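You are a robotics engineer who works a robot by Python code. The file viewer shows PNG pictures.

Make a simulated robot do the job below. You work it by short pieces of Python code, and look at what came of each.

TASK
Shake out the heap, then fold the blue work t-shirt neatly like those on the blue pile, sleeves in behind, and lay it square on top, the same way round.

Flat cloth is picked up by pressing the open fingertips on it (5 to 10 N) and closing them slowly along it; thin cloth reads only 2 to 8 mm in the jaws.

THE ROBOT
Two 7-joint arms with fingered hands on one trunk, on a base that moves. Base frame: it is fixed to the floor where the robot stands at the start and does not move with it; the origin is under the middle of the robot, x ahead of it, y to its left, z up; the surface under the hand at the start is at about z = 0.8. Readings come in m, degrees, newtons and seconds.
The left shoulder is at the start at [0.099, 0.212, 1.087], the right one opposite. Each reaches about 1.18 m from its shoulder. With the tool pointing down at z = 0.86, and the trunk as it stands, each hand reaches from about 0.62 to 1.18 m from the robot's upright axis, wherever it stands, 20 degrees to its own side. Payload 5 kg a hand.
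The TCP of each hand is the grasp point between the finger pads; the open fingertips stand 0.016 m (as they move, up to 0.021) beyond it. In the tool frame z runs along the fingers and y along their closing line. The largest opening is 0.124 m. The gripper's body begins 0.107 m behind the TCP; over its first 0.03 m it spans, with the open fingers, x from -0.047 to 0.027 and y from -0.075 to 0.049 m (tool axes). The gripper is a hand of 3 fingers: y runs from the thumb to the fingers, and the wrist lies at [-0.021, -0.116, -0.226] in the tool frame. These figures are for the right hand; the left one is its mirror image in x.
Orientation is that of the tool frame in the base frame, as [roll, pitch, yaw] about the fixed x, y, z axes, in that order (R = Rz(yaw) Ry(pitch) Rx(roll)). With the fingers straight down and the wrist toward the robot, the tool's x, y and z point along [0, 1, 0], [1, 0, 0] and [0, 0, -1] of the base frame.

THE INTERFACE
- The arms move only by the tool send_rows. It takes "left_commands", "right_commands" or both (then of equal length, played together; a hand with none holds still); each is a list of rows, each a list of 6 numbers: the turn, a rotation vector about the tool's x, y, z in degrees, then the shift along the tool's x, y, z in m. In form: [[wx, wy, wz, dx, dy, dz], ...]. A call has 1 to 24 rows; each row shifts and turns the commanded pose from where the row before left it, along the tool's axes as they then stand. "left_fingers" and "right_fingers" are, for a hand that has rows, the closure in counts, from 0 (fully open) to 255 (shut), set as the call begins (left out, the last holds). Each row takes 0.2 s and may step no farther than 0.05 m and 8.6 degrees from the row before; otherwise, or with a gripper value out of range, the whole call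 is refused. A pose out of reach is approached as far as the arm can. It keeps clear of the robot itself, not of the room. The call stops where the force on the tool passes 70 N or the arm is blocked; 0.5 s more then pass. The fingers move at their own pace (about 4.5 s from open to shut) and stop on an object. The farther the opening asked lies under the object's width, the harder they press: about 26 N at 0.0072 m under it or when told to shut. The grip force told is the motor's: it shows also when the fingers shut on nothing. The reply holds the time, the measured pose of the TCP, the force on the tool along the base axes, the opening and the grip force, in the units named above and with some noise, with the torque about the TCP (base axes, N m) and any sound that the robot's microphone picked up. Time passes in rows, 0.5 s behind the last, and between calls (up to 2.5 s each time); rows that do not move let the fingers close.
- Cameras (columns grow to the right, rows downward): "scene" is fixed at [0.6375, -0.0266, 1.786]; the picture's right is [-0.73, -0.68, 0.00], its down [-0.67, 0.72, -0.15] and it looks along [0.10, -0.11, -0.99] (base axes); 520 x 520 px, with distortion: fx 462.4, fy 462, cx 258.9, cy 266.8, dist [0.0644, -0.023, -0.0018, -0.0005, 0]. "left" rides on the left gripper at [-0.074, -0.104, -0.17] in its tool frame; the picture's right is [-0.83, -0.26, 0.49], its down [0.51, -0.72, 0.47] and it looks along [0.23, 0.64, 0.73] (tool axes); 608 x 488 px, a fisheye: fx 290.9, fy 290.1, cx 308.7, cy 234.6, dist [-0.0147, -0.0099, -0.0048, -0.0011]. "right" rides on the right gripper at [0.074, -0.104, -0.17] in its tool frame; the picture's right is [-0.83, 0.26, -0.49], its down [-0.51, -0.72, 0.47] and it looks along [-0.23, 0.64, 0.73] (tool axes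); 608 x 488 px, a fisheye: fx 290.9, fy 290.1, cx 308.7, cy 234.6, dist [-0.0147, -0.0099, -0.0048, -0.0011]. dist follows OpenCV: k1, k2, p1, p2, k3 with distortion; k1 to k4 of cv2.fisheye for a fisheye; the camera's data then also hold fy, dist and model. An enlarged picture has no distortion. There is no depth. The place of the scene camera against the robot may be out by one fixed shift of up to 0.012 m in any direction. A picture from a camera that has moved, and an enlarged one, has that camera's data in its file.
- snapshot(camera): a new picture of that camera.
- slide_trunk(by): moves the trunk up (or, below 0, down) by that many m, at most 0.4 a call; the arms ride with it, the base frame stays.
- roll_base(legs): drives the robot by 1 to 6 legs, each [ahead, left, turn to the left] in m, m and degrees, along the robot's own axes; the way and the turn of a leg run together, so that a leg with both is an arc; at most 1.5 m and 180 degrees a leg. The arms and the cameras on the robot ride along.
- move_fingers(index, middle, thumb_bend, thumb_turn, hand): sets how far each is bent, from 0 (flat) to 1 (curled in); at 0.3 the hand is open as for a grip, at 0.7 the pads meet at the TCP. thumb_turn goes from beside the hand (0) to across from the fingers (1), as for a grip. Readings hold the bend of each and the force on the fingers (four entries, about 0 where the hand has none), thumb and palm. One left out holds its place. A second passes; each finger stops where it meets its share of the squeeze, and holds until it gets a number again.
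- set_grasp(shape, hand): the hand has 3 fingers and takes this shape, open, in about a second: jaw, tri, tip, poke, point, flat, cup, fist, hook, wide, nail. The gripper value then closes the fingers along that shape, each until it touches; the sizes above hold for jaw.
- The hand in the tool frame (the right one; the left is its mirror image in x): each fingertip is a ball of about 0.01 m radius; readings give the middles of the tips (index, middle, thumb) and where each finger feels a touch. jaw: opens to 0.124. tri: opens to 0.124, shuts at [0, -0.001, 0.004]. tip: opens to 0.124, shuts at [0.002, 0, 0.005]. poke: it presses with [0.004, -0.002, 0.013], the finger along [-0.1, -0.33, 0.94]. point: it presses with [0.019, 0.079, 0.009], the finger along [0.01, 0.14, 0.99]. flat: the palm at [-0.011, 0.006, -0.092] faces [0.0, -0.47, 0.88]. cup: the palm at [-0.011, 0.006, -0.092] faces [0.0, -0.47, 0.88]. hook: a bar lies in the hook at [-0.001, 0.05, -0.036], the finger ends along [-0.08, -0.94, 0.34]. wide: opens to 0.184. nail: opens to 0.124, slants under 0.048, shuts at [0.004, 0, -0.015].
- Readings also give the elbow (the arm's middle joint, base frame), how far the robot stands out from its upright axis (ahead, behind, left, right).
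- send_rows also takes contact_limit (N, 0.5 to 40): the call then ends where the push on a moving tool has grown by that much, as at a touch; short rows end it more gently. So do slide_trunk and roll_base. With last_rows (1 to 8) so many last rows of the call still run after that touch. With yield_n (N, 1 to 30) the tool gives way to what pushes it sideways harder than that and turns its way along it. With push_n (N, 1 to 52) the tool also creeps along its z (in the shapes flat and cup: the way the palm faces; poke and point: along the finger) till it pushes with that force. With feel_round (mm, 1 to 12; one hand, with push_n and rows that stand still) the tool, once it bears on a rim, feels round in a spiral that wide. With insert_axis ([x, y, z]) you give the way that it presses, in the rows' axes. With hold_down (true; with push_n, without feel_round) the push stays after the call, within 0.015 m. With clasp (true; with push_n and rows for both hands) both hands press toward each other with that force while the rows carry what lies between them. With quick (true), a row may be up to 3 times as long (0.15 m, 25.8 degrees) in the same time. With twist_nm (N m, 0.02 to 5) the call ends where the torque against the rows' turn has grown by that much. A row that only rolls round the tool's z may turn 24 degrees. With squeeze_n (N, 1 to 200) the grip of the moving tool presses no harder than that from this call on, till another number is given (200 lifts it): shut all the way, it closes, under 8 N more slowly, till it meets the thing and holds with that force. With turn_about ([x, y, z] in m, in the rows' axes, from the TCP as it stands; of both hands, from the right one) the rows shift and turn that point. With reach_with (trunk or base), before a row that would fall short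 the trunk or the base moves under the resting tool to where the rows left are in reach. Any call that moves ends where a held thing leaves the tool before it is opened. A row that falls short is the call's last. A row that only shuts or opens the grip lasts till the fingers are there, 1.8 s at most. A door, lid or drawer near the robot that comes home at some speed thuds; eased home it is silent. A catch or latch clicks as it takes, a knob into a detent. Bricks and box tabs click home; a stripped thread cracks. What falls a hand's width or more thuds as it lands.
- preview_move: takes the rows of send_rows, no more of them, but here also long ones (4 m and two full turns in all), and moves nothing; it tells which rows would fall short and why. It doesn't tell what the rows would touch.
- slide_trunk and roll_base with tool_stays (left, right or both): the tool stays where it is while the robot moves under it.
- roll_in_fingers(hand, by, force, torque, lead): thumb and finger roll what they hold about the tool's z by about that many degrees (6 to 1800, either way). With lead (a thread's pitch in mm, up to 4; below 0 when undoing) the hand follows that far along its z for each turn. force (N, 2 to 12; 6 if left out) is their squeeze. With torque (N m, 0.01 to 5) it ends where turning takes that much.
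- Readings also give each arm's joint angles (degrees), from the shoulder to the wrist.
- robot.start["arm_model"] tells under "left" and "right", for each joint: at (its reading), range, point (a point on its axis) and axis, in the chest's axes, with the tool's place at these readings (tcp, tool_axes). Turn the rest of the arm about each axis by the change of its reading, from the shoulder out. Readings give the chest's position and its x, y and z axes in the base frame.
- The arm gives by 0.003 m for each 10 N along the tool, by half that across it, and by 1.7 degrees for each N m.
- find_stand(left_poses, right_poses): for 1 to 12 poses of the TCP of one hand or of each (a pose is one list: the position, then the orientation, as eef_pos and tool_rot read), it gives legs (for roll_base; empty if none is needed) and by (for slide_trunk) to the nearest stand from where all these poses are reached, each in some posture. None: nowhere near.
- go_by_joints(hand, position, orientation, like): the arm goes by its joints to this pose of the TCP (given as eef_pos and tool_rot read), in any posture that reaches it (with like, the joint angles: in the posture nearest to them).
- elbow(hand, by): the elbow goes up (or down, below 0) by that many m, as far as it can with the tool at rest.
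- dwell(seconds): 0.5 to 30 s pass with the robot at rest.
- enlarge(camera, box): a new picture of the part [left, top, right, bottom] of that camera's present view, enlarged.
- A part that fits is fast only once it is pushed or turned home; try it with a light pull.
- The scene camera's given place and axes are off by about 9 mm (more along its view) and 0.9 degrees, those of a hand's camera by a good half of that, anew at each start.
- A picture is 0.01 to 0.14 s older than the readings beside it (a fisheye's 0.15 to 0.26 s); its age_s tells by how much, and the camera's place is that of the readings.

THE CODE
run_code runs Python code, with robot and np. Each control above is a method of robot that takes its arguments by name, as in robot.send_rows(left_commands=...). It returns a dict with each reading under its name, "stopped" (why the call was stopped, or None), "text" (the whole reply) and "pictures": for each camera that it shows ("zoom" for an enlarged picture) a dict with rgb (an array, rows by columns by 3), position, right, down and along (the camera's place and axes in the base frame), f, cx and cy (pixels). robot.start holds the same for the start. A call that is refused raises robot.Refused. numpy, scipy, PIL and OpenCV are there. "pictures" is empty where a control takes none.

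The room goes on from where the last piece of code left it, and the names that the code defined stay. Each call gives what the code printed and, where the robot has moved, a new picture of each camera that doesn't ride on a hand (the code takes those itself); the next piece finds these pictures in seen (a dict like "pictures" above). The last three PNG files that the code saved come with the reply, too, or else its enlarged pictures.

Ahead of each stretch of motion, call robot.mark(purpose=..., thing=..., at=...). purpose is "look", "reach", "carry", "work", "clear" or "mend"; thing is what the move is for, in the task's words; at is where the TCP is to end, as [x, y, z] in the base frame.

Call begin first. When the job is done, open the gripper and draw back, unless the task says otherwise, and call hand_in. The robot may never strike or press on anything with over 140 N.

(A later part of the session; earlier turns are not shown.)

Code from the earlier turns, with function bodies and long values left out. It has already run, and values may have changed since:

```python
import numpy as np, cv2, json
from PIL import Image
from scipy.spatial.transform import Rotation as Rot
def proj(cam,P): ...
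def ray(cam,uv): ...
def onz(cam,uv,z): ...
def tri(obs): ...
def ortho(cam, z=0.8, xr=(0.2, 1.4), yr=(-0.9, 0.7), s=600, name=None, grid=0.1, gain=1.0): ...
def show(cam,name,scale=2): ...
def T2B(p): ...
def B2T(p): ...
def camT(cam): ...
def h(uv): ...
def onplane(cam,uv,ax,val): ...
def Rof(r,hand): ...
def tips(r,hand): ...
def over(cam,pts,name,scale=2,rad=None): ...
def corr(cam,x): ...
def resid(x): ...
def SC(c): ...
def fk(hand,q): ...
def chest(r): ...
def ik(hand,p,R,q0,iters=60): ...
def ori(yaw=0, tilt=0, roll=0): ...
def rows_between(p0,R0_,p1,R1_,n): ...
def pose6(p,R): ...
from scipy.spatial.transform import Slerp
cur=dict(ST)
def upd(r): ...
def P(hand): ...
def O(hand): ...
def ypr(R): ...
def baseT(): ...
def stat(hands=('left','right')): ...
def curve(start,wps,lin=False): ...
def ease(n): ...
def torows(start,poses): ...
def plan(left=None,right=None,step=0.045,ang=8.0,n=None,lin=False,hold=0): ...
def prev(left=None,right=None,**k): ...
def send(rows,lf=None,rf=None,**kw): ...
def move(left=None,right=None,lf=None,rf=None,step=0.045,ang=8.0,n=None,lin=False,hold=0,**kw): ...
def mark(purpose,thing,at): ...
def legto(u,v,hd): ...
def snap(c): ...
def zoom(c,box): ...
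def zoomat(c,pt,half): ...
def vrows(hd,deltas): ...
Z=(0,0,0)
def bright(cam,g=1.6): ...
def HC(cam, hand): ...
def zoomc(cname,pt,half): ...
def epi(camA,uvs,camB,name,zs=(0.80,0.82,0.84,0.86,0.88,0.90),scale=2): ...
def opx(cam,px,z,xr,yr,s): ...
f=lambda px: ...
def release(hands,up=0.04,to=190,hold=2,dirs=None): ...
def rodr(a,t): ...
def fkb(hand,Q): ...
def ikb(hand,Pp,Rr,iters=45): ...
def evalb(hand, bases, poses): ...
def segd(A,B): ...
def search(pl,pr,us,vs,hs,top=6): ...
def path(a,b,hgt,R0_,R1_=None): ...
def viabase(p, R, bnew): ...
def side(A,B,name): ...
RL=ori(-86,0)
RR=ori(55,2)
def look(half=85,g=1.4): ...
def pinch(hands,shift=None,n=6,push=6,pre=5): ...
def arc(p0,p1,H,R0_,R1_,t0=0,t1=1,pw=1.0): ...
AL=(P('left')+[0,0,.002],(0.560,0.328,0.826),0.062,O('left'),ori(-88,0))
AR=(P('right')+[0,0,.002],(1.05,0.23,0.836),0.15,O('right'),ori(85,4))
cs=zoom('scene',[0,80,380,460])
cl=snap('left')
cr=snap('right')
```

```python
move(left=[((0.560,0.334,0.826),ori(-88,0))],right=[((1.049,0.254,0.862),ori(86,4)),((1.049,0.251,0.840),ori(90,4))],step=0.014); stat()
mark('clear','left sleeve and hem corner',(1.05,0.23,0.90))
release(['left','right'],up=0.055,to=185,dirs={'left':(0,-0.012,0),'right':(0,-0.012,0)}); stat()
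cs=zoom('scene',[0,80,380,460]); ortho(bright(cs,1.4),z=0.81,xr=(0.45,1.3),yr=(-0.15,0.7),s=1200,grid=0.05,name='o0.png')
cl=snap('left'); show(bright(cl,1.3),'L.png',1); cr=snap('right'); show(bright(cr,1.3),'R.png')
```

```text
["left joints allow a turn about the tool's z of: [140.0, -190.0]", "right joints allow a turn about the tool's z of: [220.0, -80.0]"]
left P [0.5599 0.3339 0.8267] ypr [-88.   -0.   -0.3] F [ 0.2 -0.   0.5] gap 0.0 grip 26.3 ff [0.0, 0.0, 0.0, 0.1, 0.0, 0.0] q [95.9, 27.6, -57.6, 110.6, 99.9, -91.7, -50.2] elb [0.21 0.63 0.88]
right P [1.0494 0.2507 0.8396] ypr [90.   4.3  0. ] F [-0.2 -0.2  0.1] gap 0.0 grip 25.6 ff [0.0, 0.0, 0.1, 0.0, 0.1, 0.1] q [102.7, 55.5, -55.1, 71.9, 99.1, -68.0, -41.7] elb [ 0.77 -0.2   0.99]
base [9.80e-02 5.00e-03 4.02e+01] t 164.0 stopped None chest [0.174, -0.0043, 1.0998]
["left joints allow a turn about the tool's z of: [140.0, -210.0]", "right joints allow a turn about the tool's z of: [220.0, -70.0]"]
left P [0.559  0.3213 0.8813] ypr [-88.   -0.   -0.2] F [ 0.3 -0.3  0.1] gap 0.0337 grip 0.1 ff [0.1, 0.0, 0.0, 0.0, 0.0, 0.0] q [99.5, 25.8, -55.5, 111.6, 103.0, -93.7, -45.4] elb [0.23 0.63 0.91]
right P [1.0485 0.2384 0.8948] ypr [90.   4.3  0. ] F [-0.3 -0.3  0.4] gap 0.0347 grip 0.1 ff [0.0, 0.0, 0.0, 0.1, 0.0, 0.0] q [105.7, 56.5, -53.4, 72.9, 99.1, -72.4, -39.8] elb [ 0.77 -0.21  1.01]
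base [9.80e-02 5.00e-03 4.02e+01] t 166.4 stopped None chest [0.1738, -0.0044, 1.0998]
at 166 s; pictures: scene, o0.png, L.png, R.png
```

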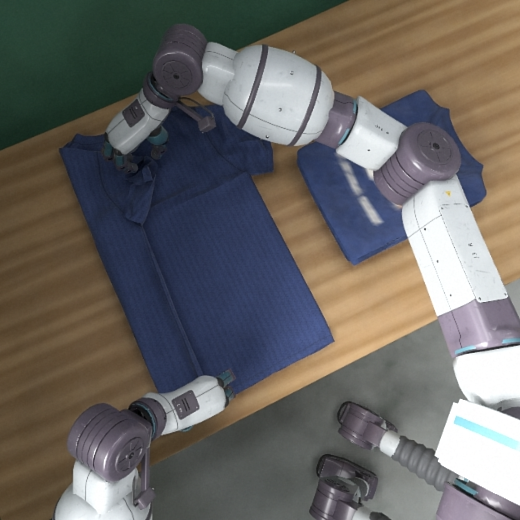

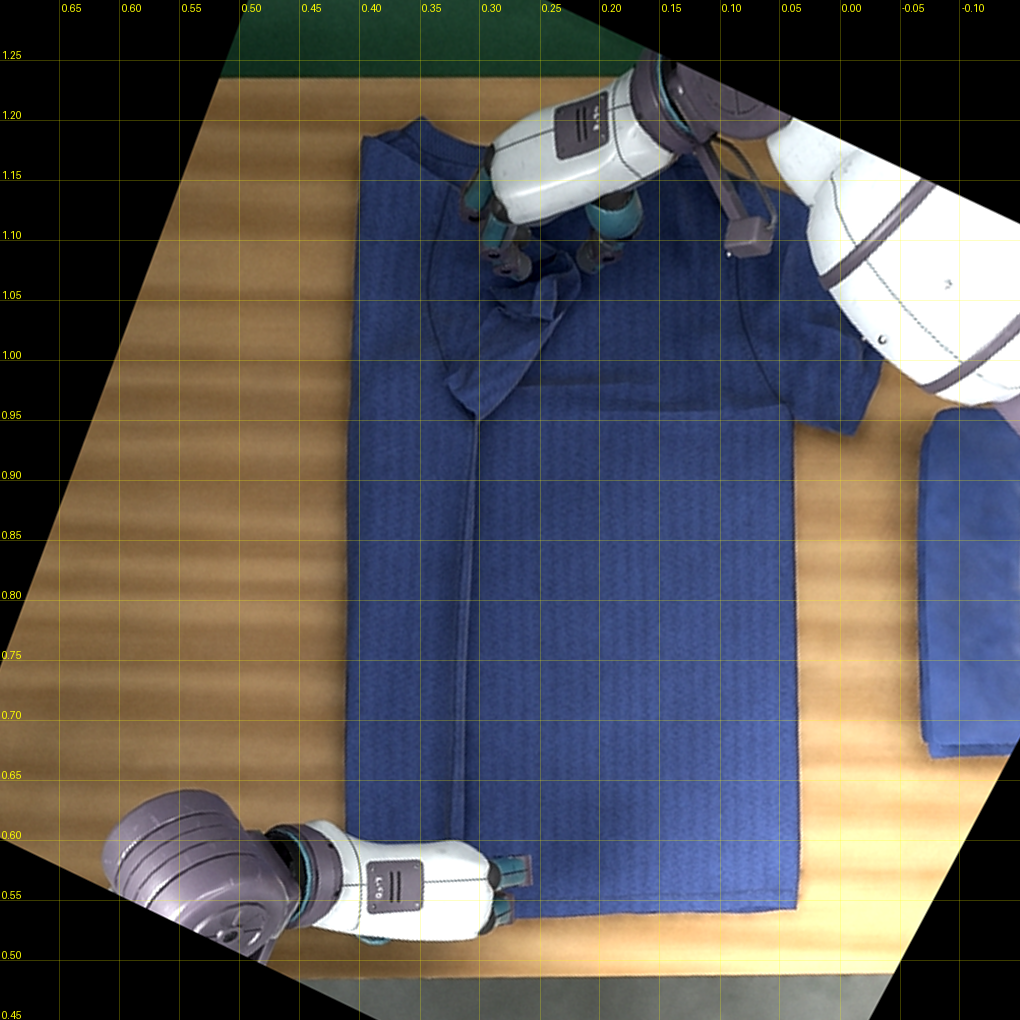

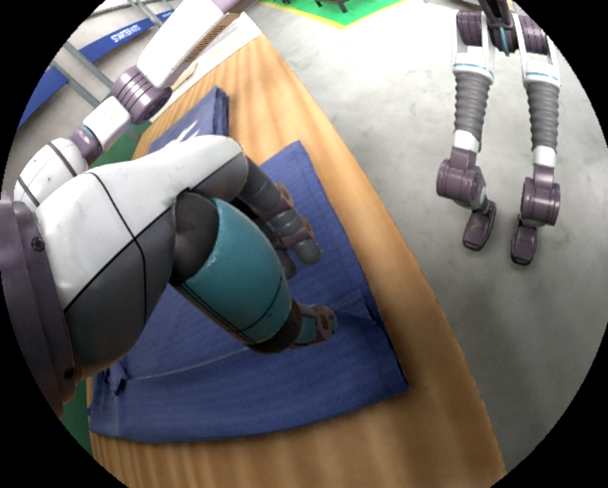

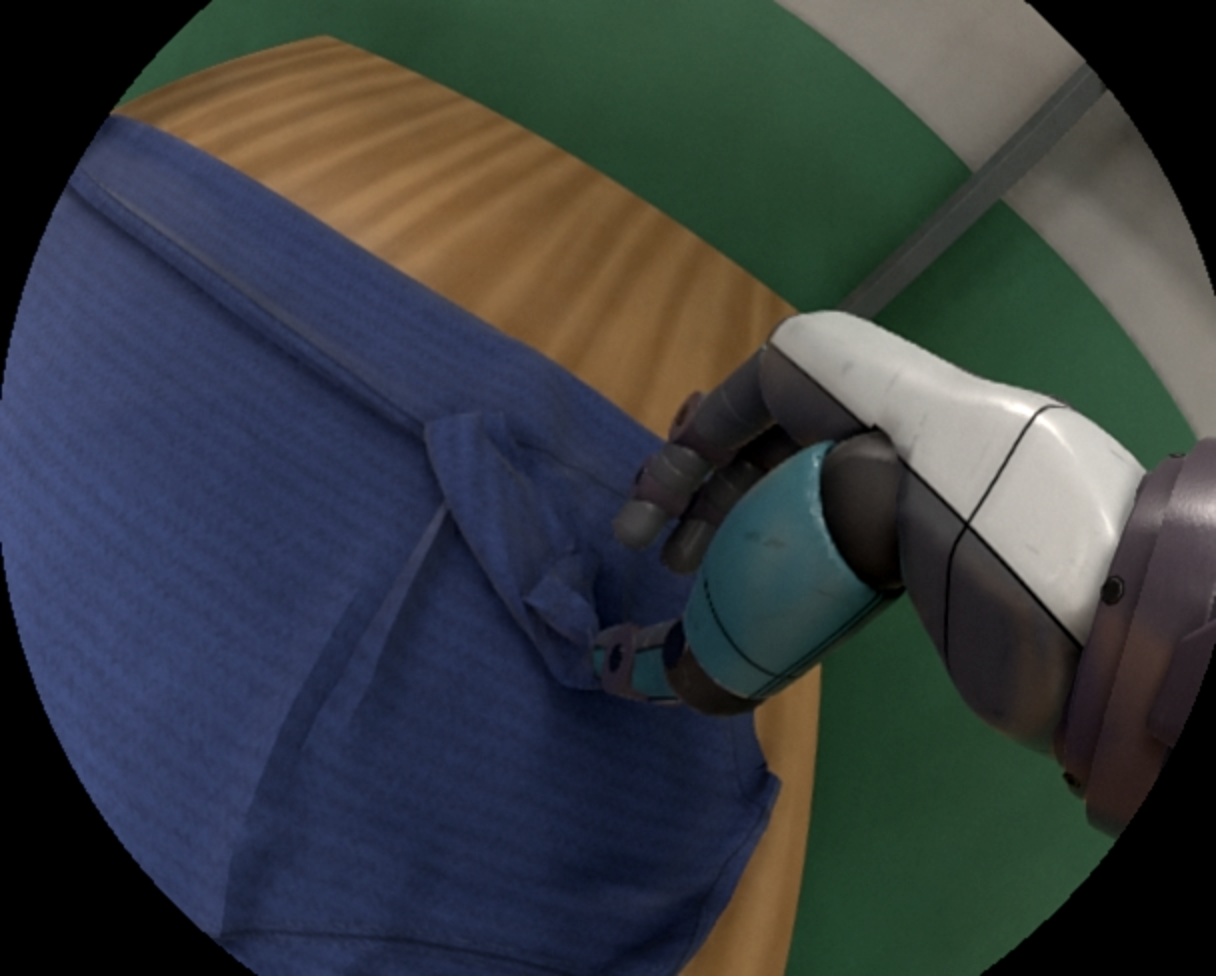

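```python
a=zoomc('scene',(1.02,0.28,0.82),44); show(bright(a,1.8),'z1.png')
c=zoomc('right',(1.02,0.28,0.82),85); show(bright(c,1.8),'z3.png')
b=zoomc('left',(1.02,0.28,0.82),50); show(bright(b,1.5),'z2.png')
```

```text
at 166 s; pictures: z1.png, z3.png, z2.png
```

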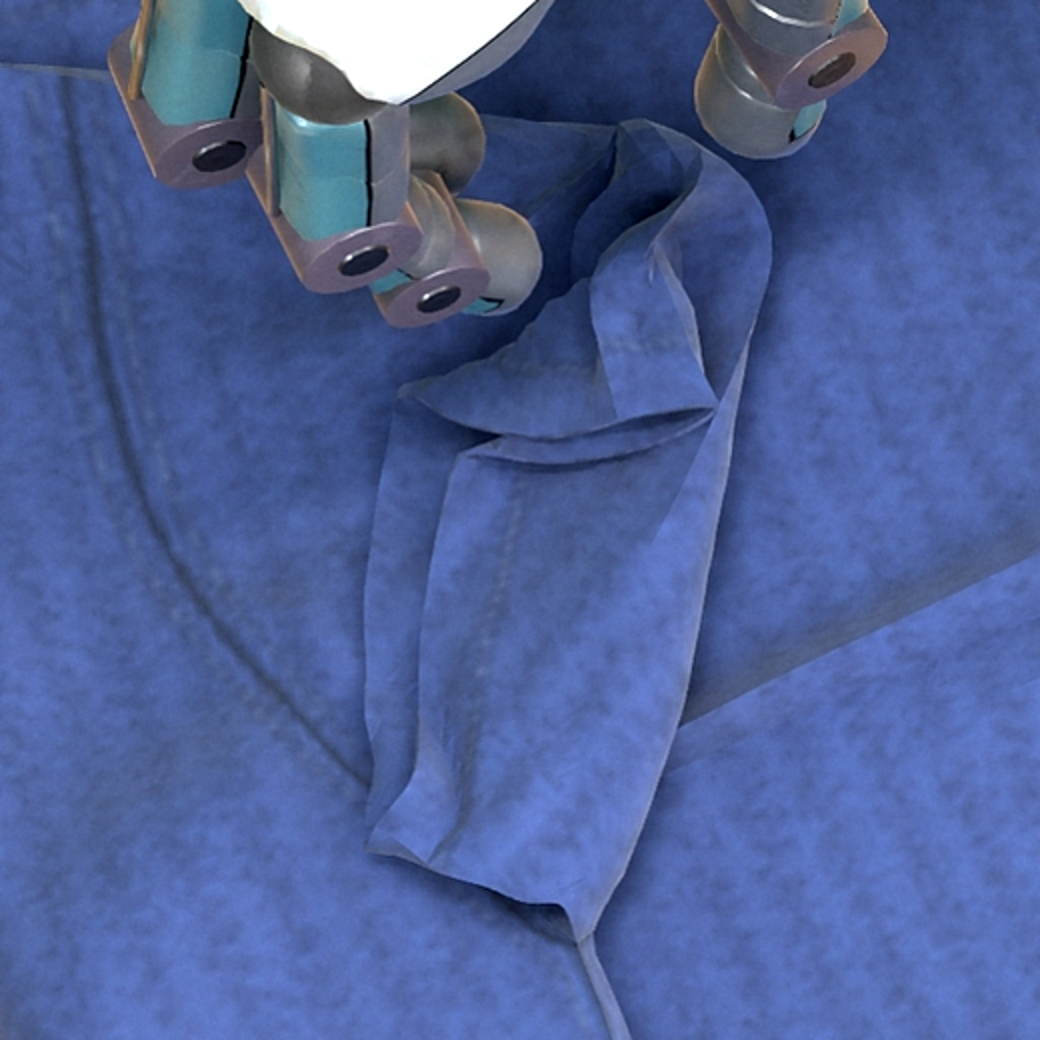

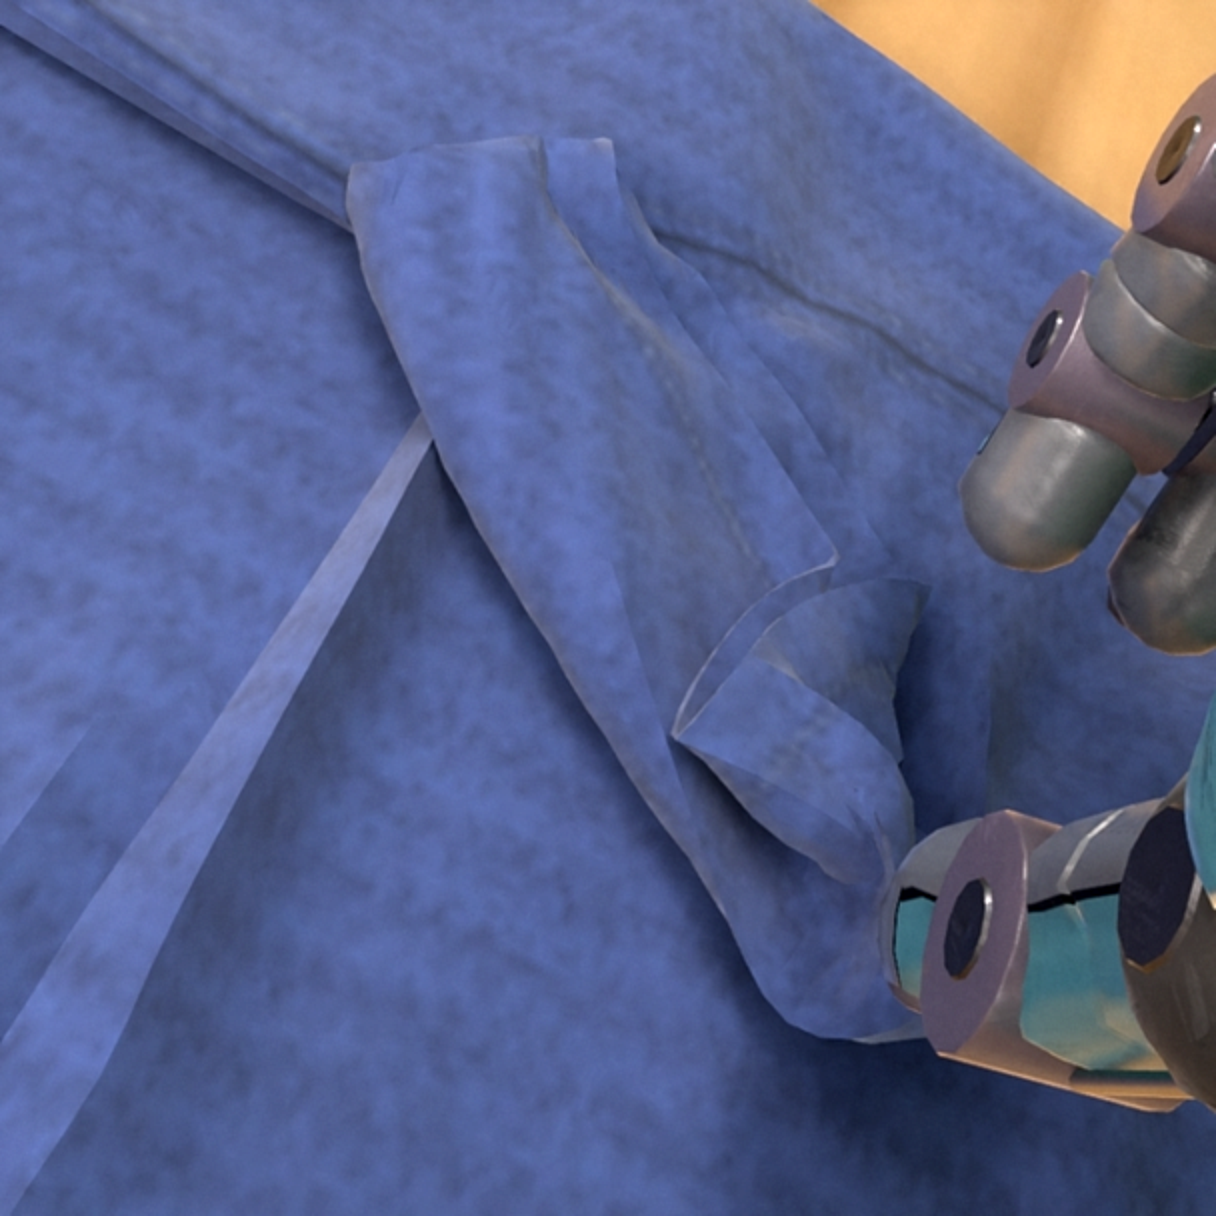

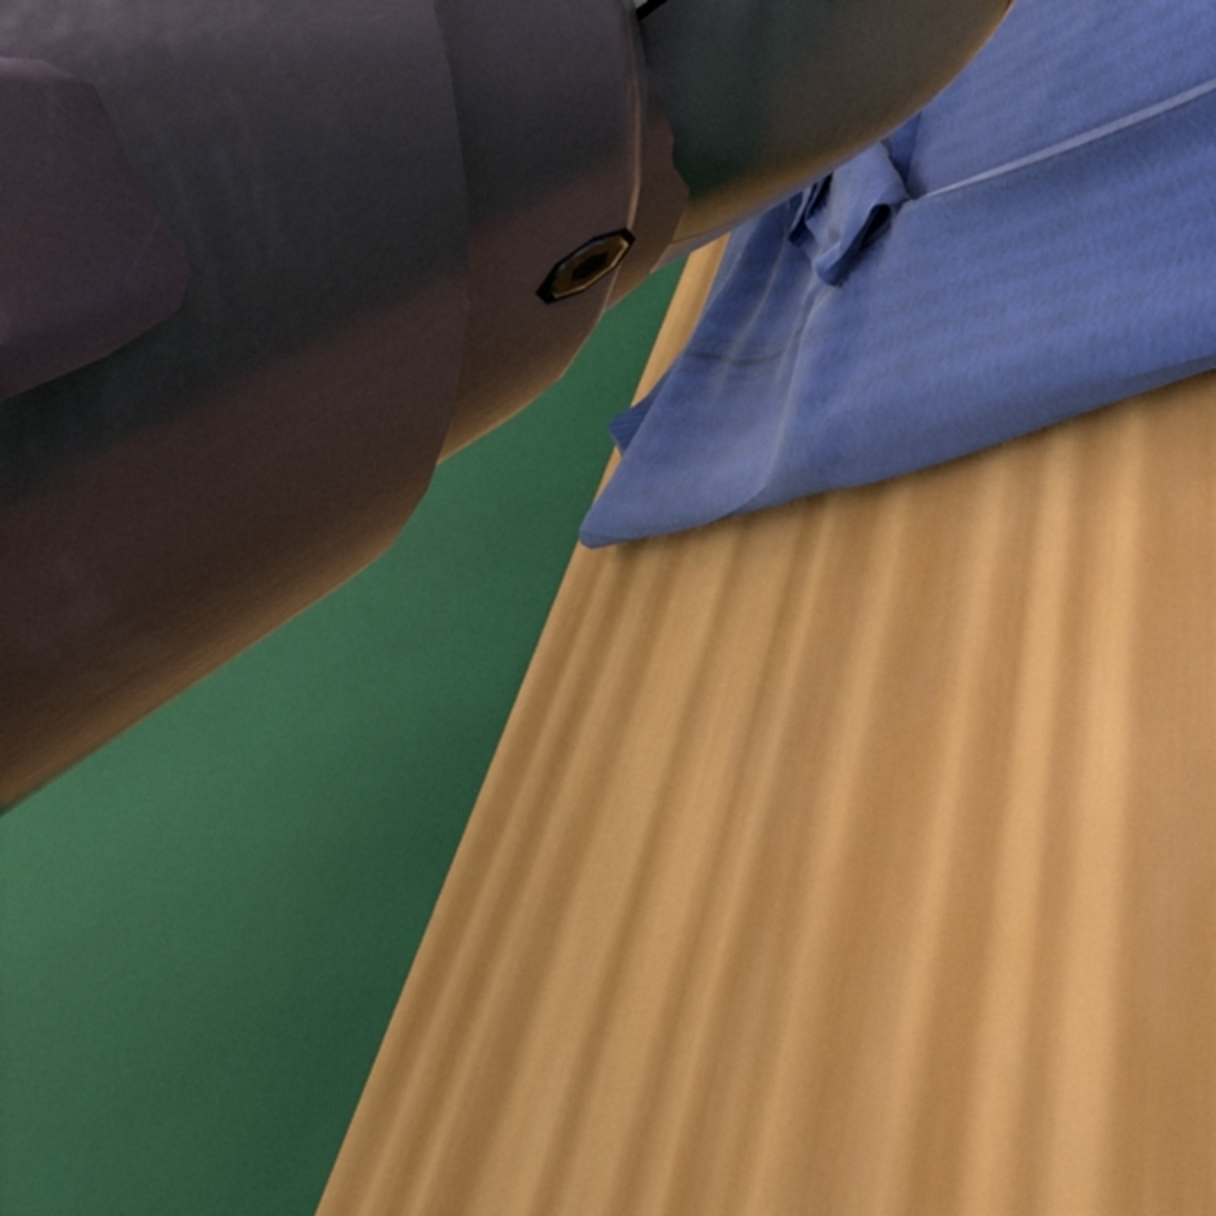

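```python
for nm,p,q in [('upper edge far',(468,452),(836,557)),('lower edge far',(398,388),(930,587)),('cuff top corner',(717,408),(674,736)),('upper edge near',(412,775),(600,270)),('lower edge near',(370,722),(662,245)),('armpit',(582,942),(348,175)),('underarm corner',(370,850),(610,141)),('seam',(355,770),(680,238))]:
    print(nm,tri([(a,h(p)),(c,h(q))]))
ortho(bright(a,1.8),z=0.822,xr=(0.92,1.12),yr=(0.18,0.38),s=4000,grid=0.02,name='o0.png')
```

```text
upper edge far (array([1.03406603, 0.28311802, 0.83396746]), array([0.0017, 0.0017]))
lower edge far (array([1.05206906, 0.29004032, 0.83030054]), array([0.0012, 0.0012]))
cuff top corner (array([1.01884365, 0.23852743, 0.84235885]), array([0.0019, 0.0019]))
upper edge near (array([0.98357706, 0.31695268, 0.82570292]), array([0.0002, 0.0002]))
lower edge near (array([0.99026027, 0.31796374, 0.83822109]), array([0.0007, 0.0007]))
armpit (array([0.94178366, 0.3021583 , 0.83041158]), array([0.0025, 0.0025]))
underarm corner (array([0.97178751, 0.32875589, 0.8385756 ]), array([0.003, 0.003]))
seam (array([0.98990554, 0.32636333, 0.83004542]), array([0.0028, 0.0028]))
at 166 s; pictures: o0.png
```

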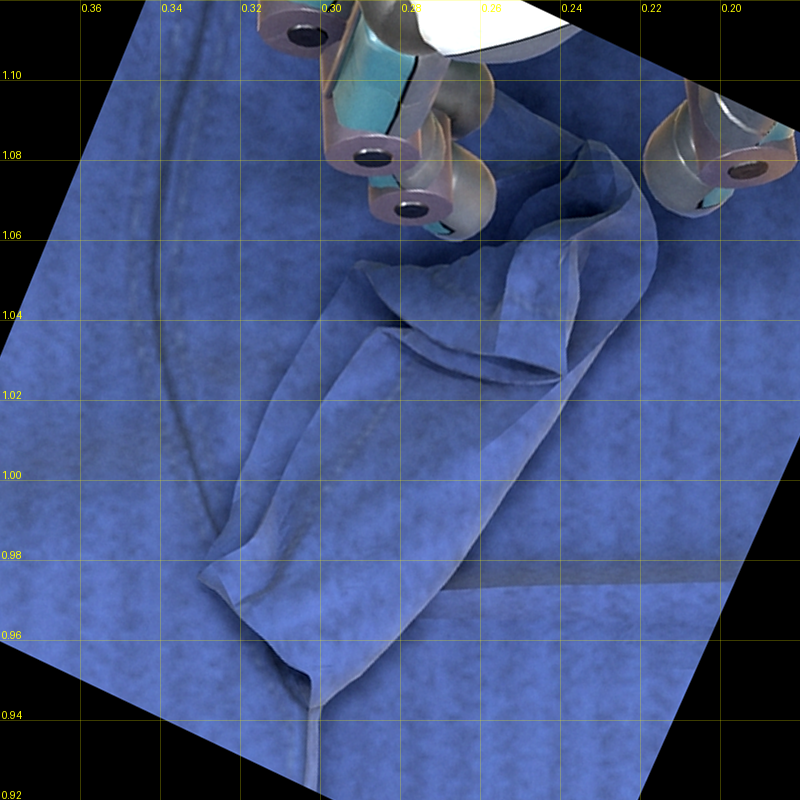

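```python
RR=ori(66,8)
mark('mend','turned-back left cuff',(1.024,0.293,0.835))
move(right=[((1.03,0.28,0.875),ori(72,7)),((1.024,0.293,0.845),RR)],rf=180,step=0.015,ang=6)
send({'right':[[0.]*6]*7},push_n=2); stat(['right'])
cr=zoomc('right',P('right'),85); show(bright(cr,1.6),'R.png',1)
```

```text
["right joints allow a turn about the tool's z of: [180.0, -150.0]"]
["right joints allow a turn about the tool's z of: [180.0, -150.0]"]
right P [1.0247 0.2944 0.84  ] ypr [66.1  7.9  0.1] F [ 0.1 -0.5  0.2] gap 0.036 grip 0.0 ff [0.1, 0.0, 0.1, 0.0, 0.0, 0.0] q [101.1, 58.7, -58.6, 87.1, 78.5, -53.9, -2.5] elb [ 0.76 -0.23  0.99]
base [9.80e-02 5.00e-03 4.02e+01] t 170.4 stopped None chest [0.1742, -0.0045, 1.0989]
at 170 s; pictures: scene, R.png
```

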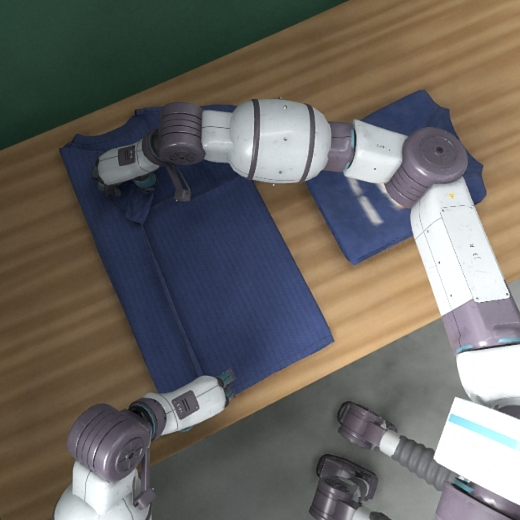

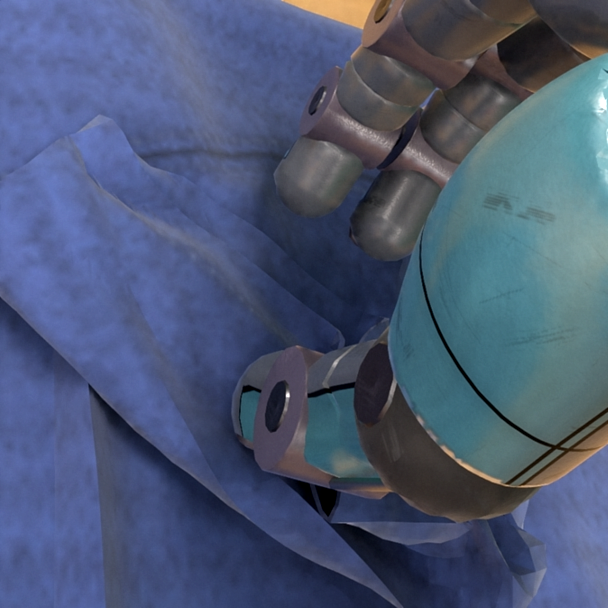

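```python
move(right=[((1.0245,0.294,0.834),ori(66,6))],step=0.003,rf=255,hold=6); stat(['right'])
move(right=[((1.022,0.287,0.862),ori(68,6)),((1.018,0.258,0.885),ori(76,5))],step=0.015,hold=1); stat(['right'])
cr=snap('right'); show(bright(cr,1.6),'R.png')
```

```text
["right joints allow a turn about the tool's z of: [180.0, -150.0]"]
right P [1.0245 0.2932 0.8338] ypr [65.9  5.8 -0.1] F [-0.4 -0.1  0.7] gap 0.0 grip 26.3 ff [0.0, 0.0, 0.1, 0.1, 0.0, 0.0] q [101.7, 58.0, -59.2, 86.3, 78.0, -55.9, -2.1] elb [ 0.76 -0.22  0.99]
base [9.80e-02 5.00e-03 4.02e+01] t 172.6 stopped None chest [0.1741, -0.0045, 1.0989]
["right joints allow a turn about the tool's z of: [190.0, -140.0]"]
right P [1.0179 0.2585 0.8849] ypr [75.8  5.1  0. ] F [-0.5  0.1  0. ] gap 0.0 grip 25.7 ff [0.0, 0.1, 0.0, 0.0, 0.0, 0.0] q [103.4, 60.2, -55.4, 85.4, 88.9, -62.8, -16.6] elb [ 0.76 -0.24  1.  ]
base [9.80e-02 5.00e-03 4.02e+01] t 174.4 stopped None chest [0.174, -0.0046, 1.0989]
at 175 s; pictures: scene, R.png
```

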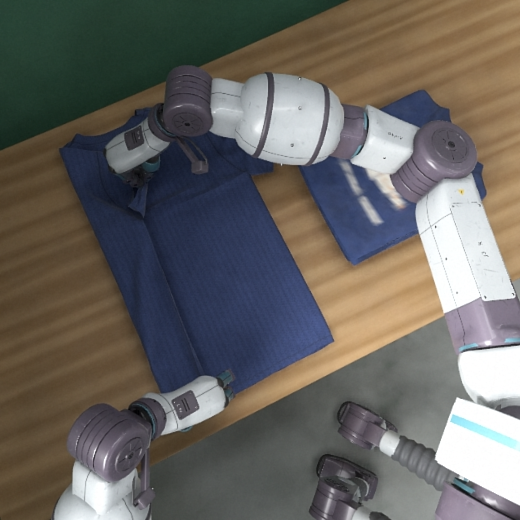

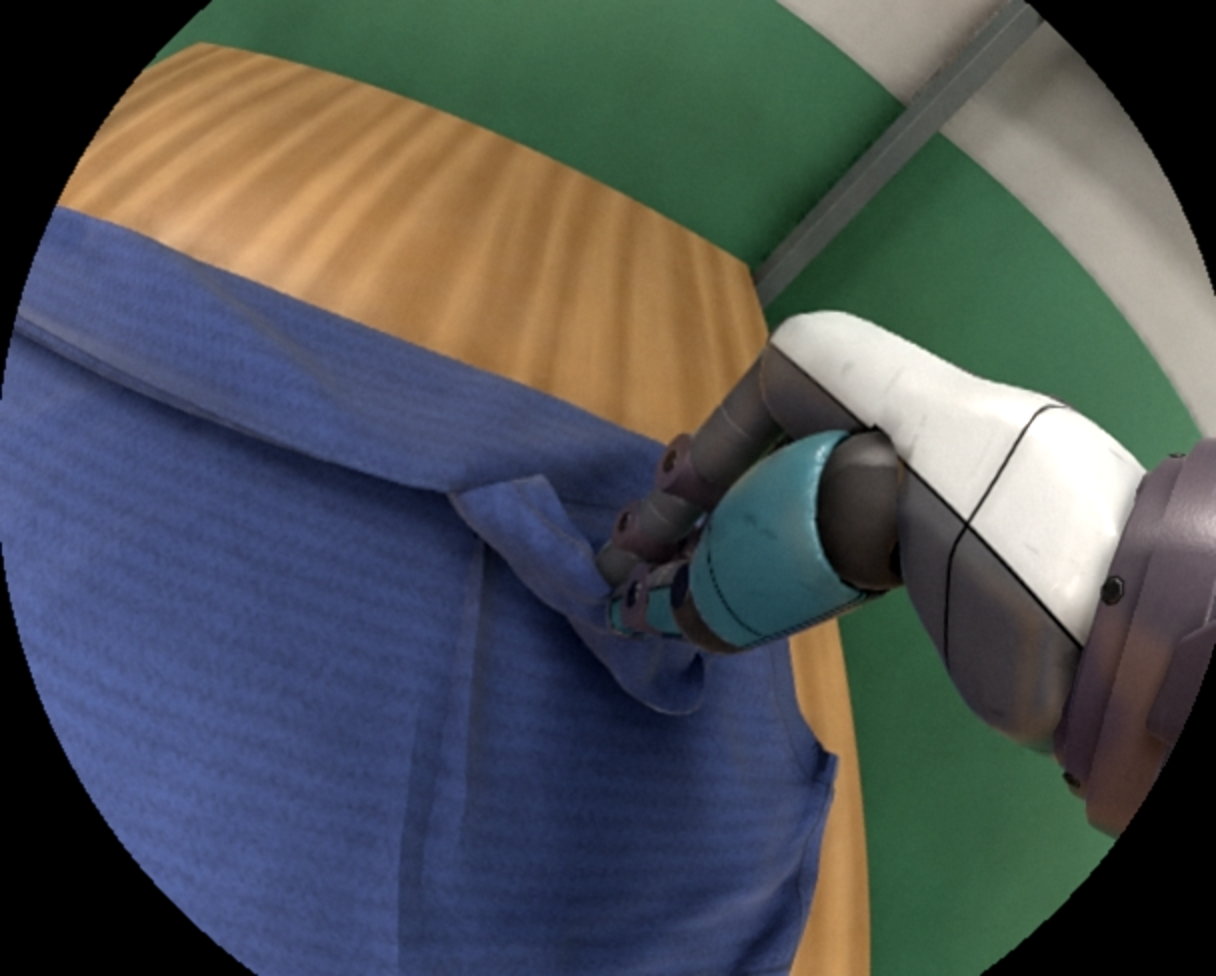

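```python
move(right=[((1.01,0.23,0.872),ori(64,5)),((1.004,0.212,0.845),ori(55,4))],step=0.012,ang=5,hold=1); stat(['right'])
cr=snap('right'); show(bright(cr,1.6),'R.png')
cs=zoom('scene',[20,80,280,340]); ortho(bright(cs,1.6),z=0.81,xr=(0.8,1.25),yr=(0.05,0.5),s=1800,grid=0.05,name='o0.png')
```

```text
["right joints allow a turn about the tool's z of: [160.0, -170.0]"]
right P [1.005  0.2112 0.8446] ypr [55.1  4.1 -0.2] F [-0.3  0.3  0.1] gap 0.0 grip 26.0 ff [0.1, 0.0, 0.0, 0.1, 0.0, 0.0] q [98.9, 67.9, -58.4, 97.6, 71.7, -57.2, 13.6] elb [ 0.74 -0.3   1.01]
base [9.80e-02 5.00e-03 4.02e+01] t 176.7 stopped None chest [0.1737, -0.0044, 1.1004]
at 178 s; pictures: scene, R.png, o0.png
```

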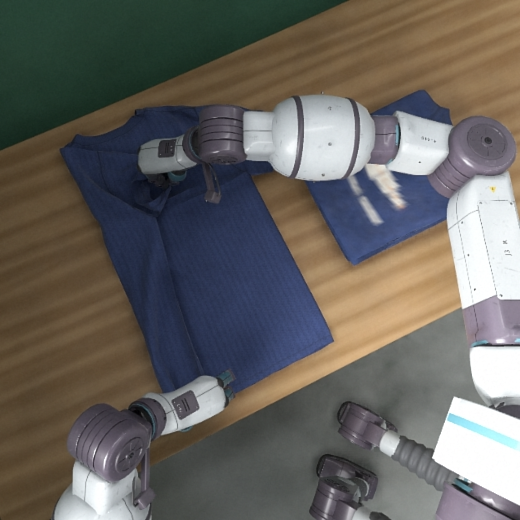

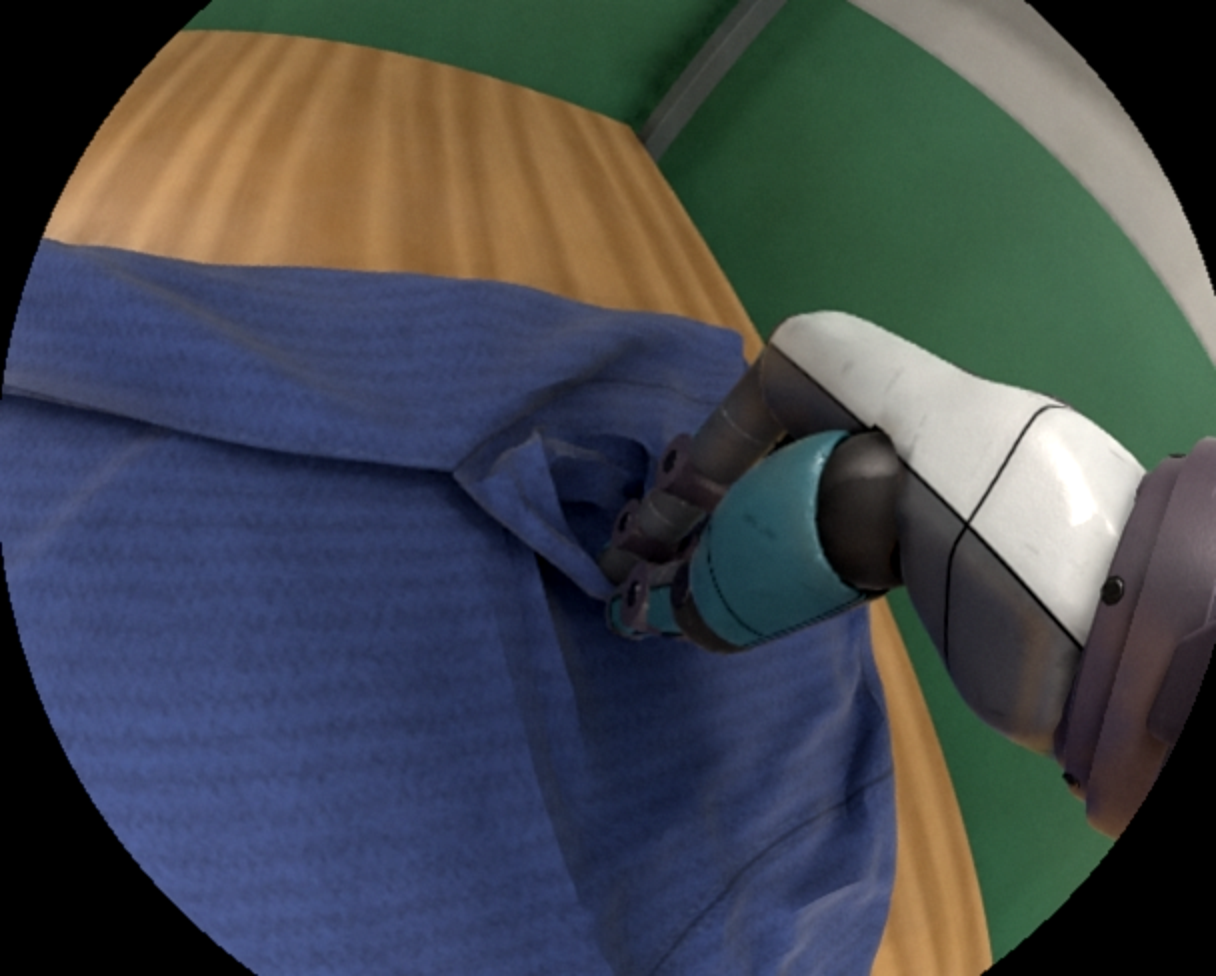

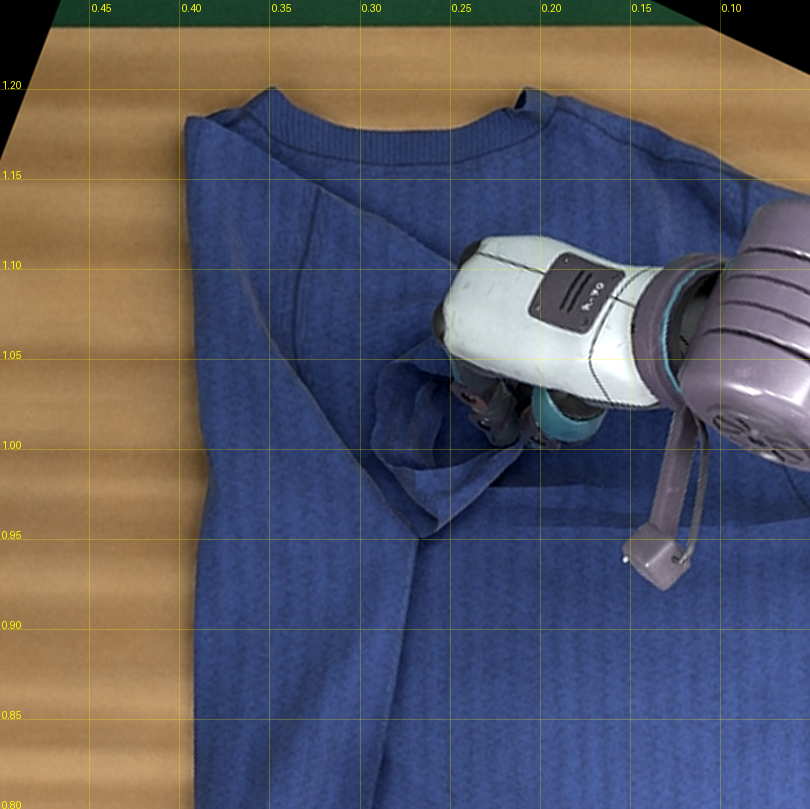

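```python
a=zoomc('scene',(1.02,0.26,0.82),44); show(bright(a,2.0),'z1.png')
c=zoomc('right',(1.02,0.26,0.83),70); show(bright(c,2.0),'z3.png')
b=zoomc('left',(1.02,0.27,0.82),50); show(bright(b,1.5),'z2.png',1)
```

```text
at 181 s; pictures: z1.png, z3.png, z2.png
```

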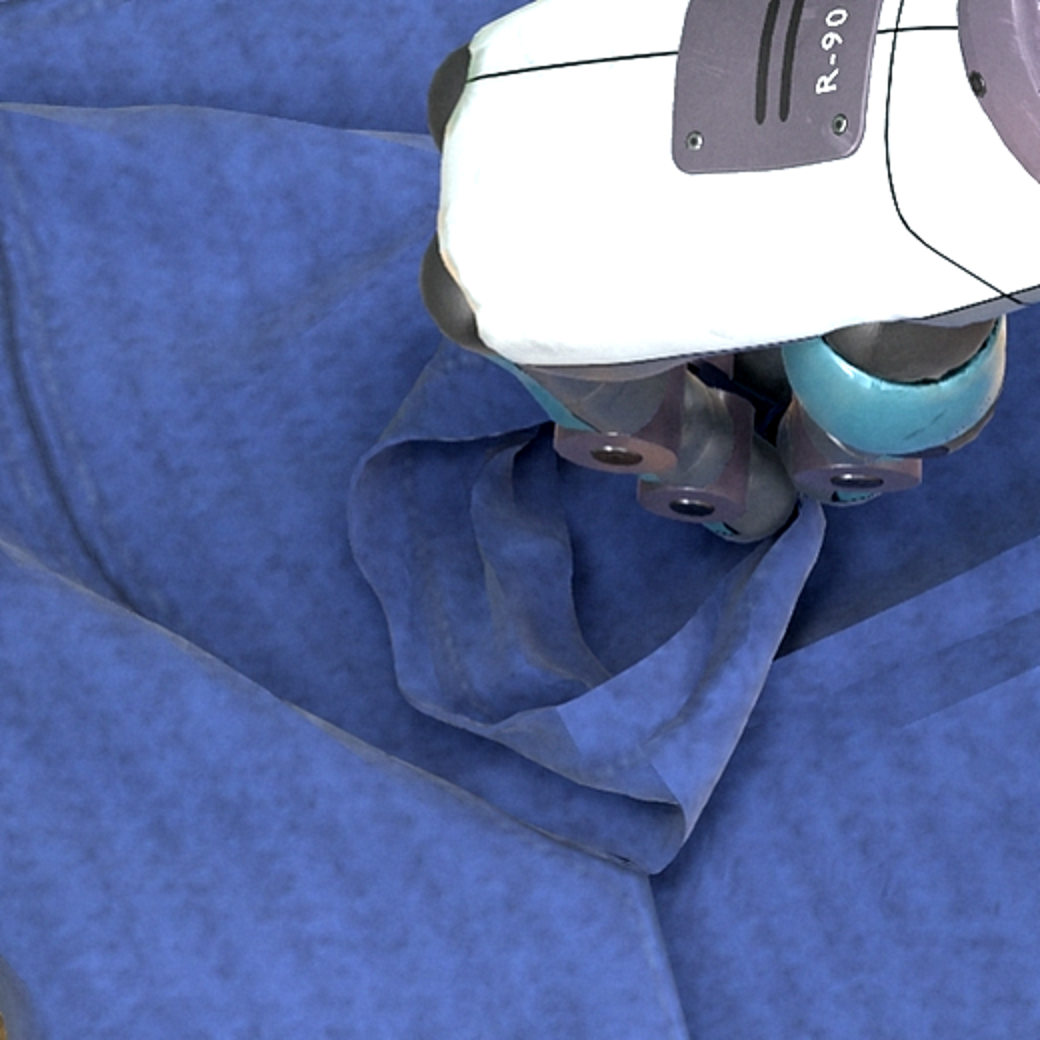

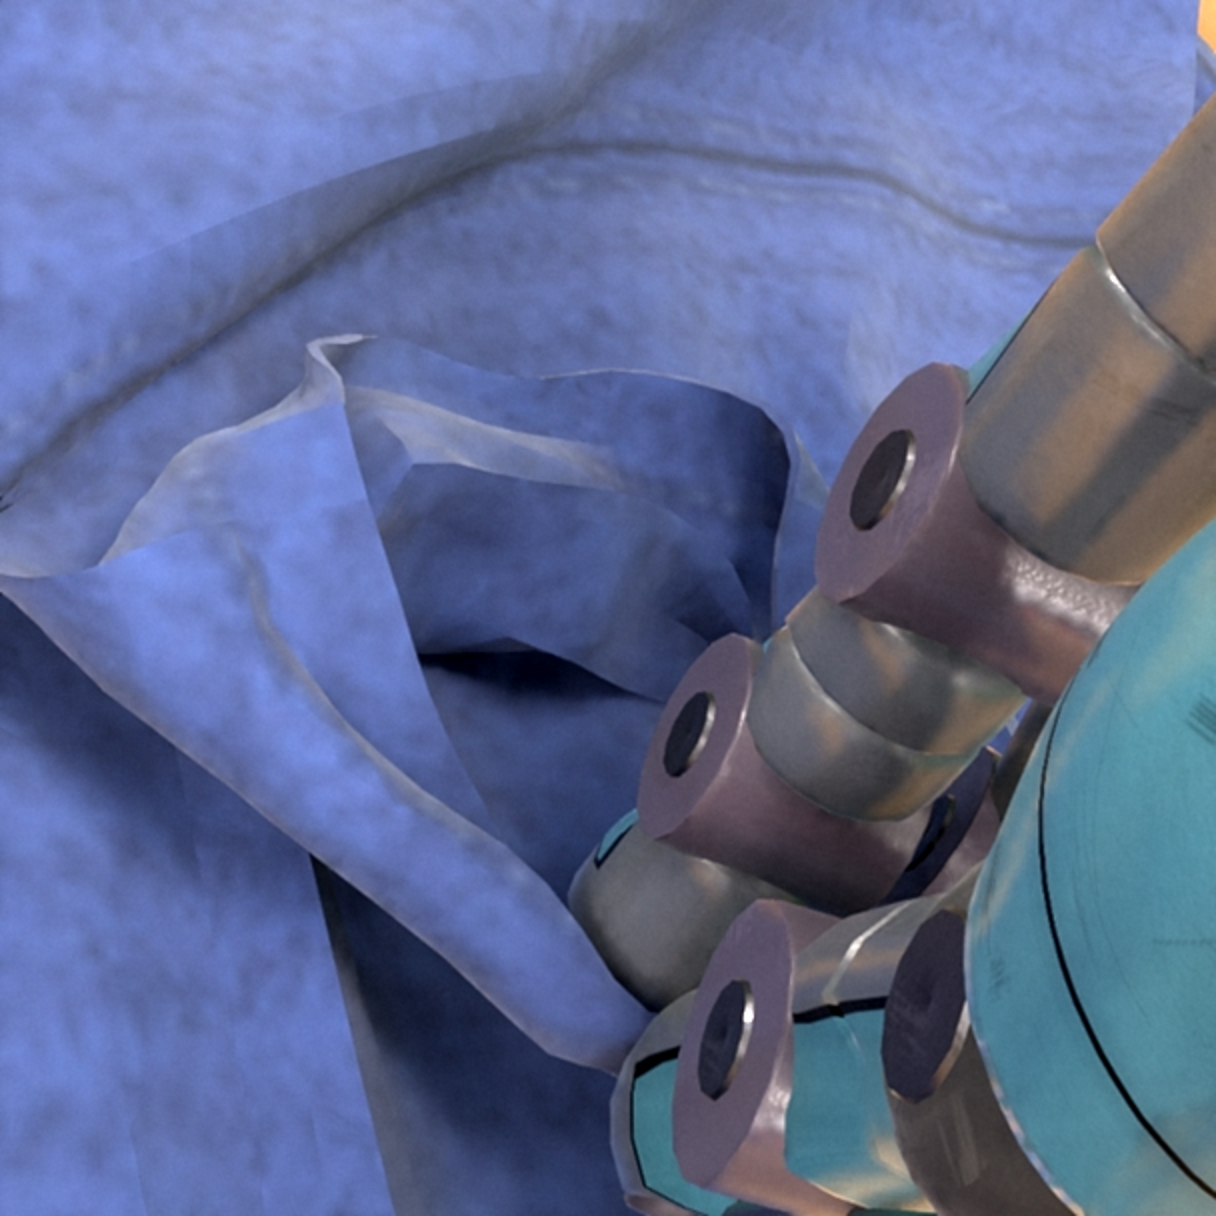

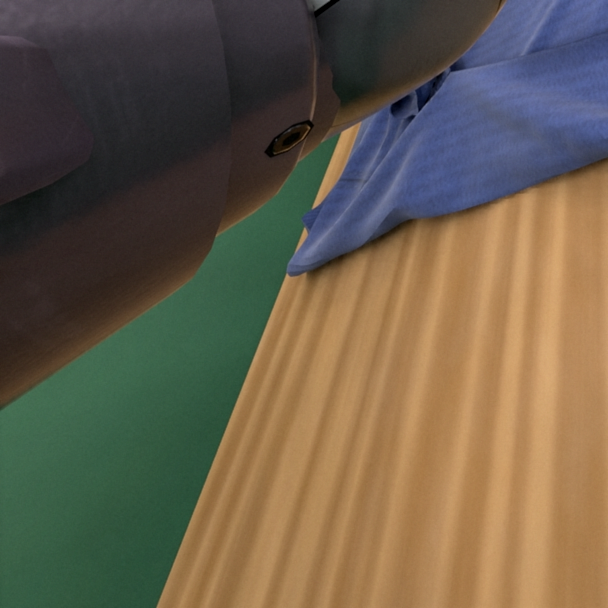

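```python
mark('mend','left cuff (both layers)',(1.005,0.245,0.836))
send({'right':vrows('right',[(0,0,-.005),Z,Z])},rf=100)
move(right=[((1.004,0.215,0.872),None),((1.012,0.258,0.885),ori(62,3))],step=0.014,hold=2); stat(['right'])
a=zoomc('scene',(1.02,0.26,0.82),44); over(bright(a,2.0),B2T(tips(cur,'right'))-[0,0,0.05],'z1.png',rad=0.01)
c=zoomc('right',(1.02,0.26,0.83),80); show(bright(c,2.0),'z3.png')
```

```text
["right joints allow a turn about the tool's z of: [160.0, -170.0]"]
["right joints allow a turn about the tool's z of: [180.0, -160.0]"]
right P [1.0124 0.2575 0.8854] ypr [61.9  3.   0.1] F [ 0.1 -0.3  0.1] gap 0.0762 grip 0.0 ff [0.0, 0.0, 0.0, 0.0, 0.0, 0.0] q [104.5, 61.4, -58.0, 90.9, 77.2, -62.9, 4.2] elb [ 0.76 -0.24  1.01]
base [9.80e-02 5.00e-03 4.02e+01] t 184.3 stopped None chest [0.1739, -0.0044, 1.1001]
at 184 s; pictures: scene, z1.png, z3.png
```

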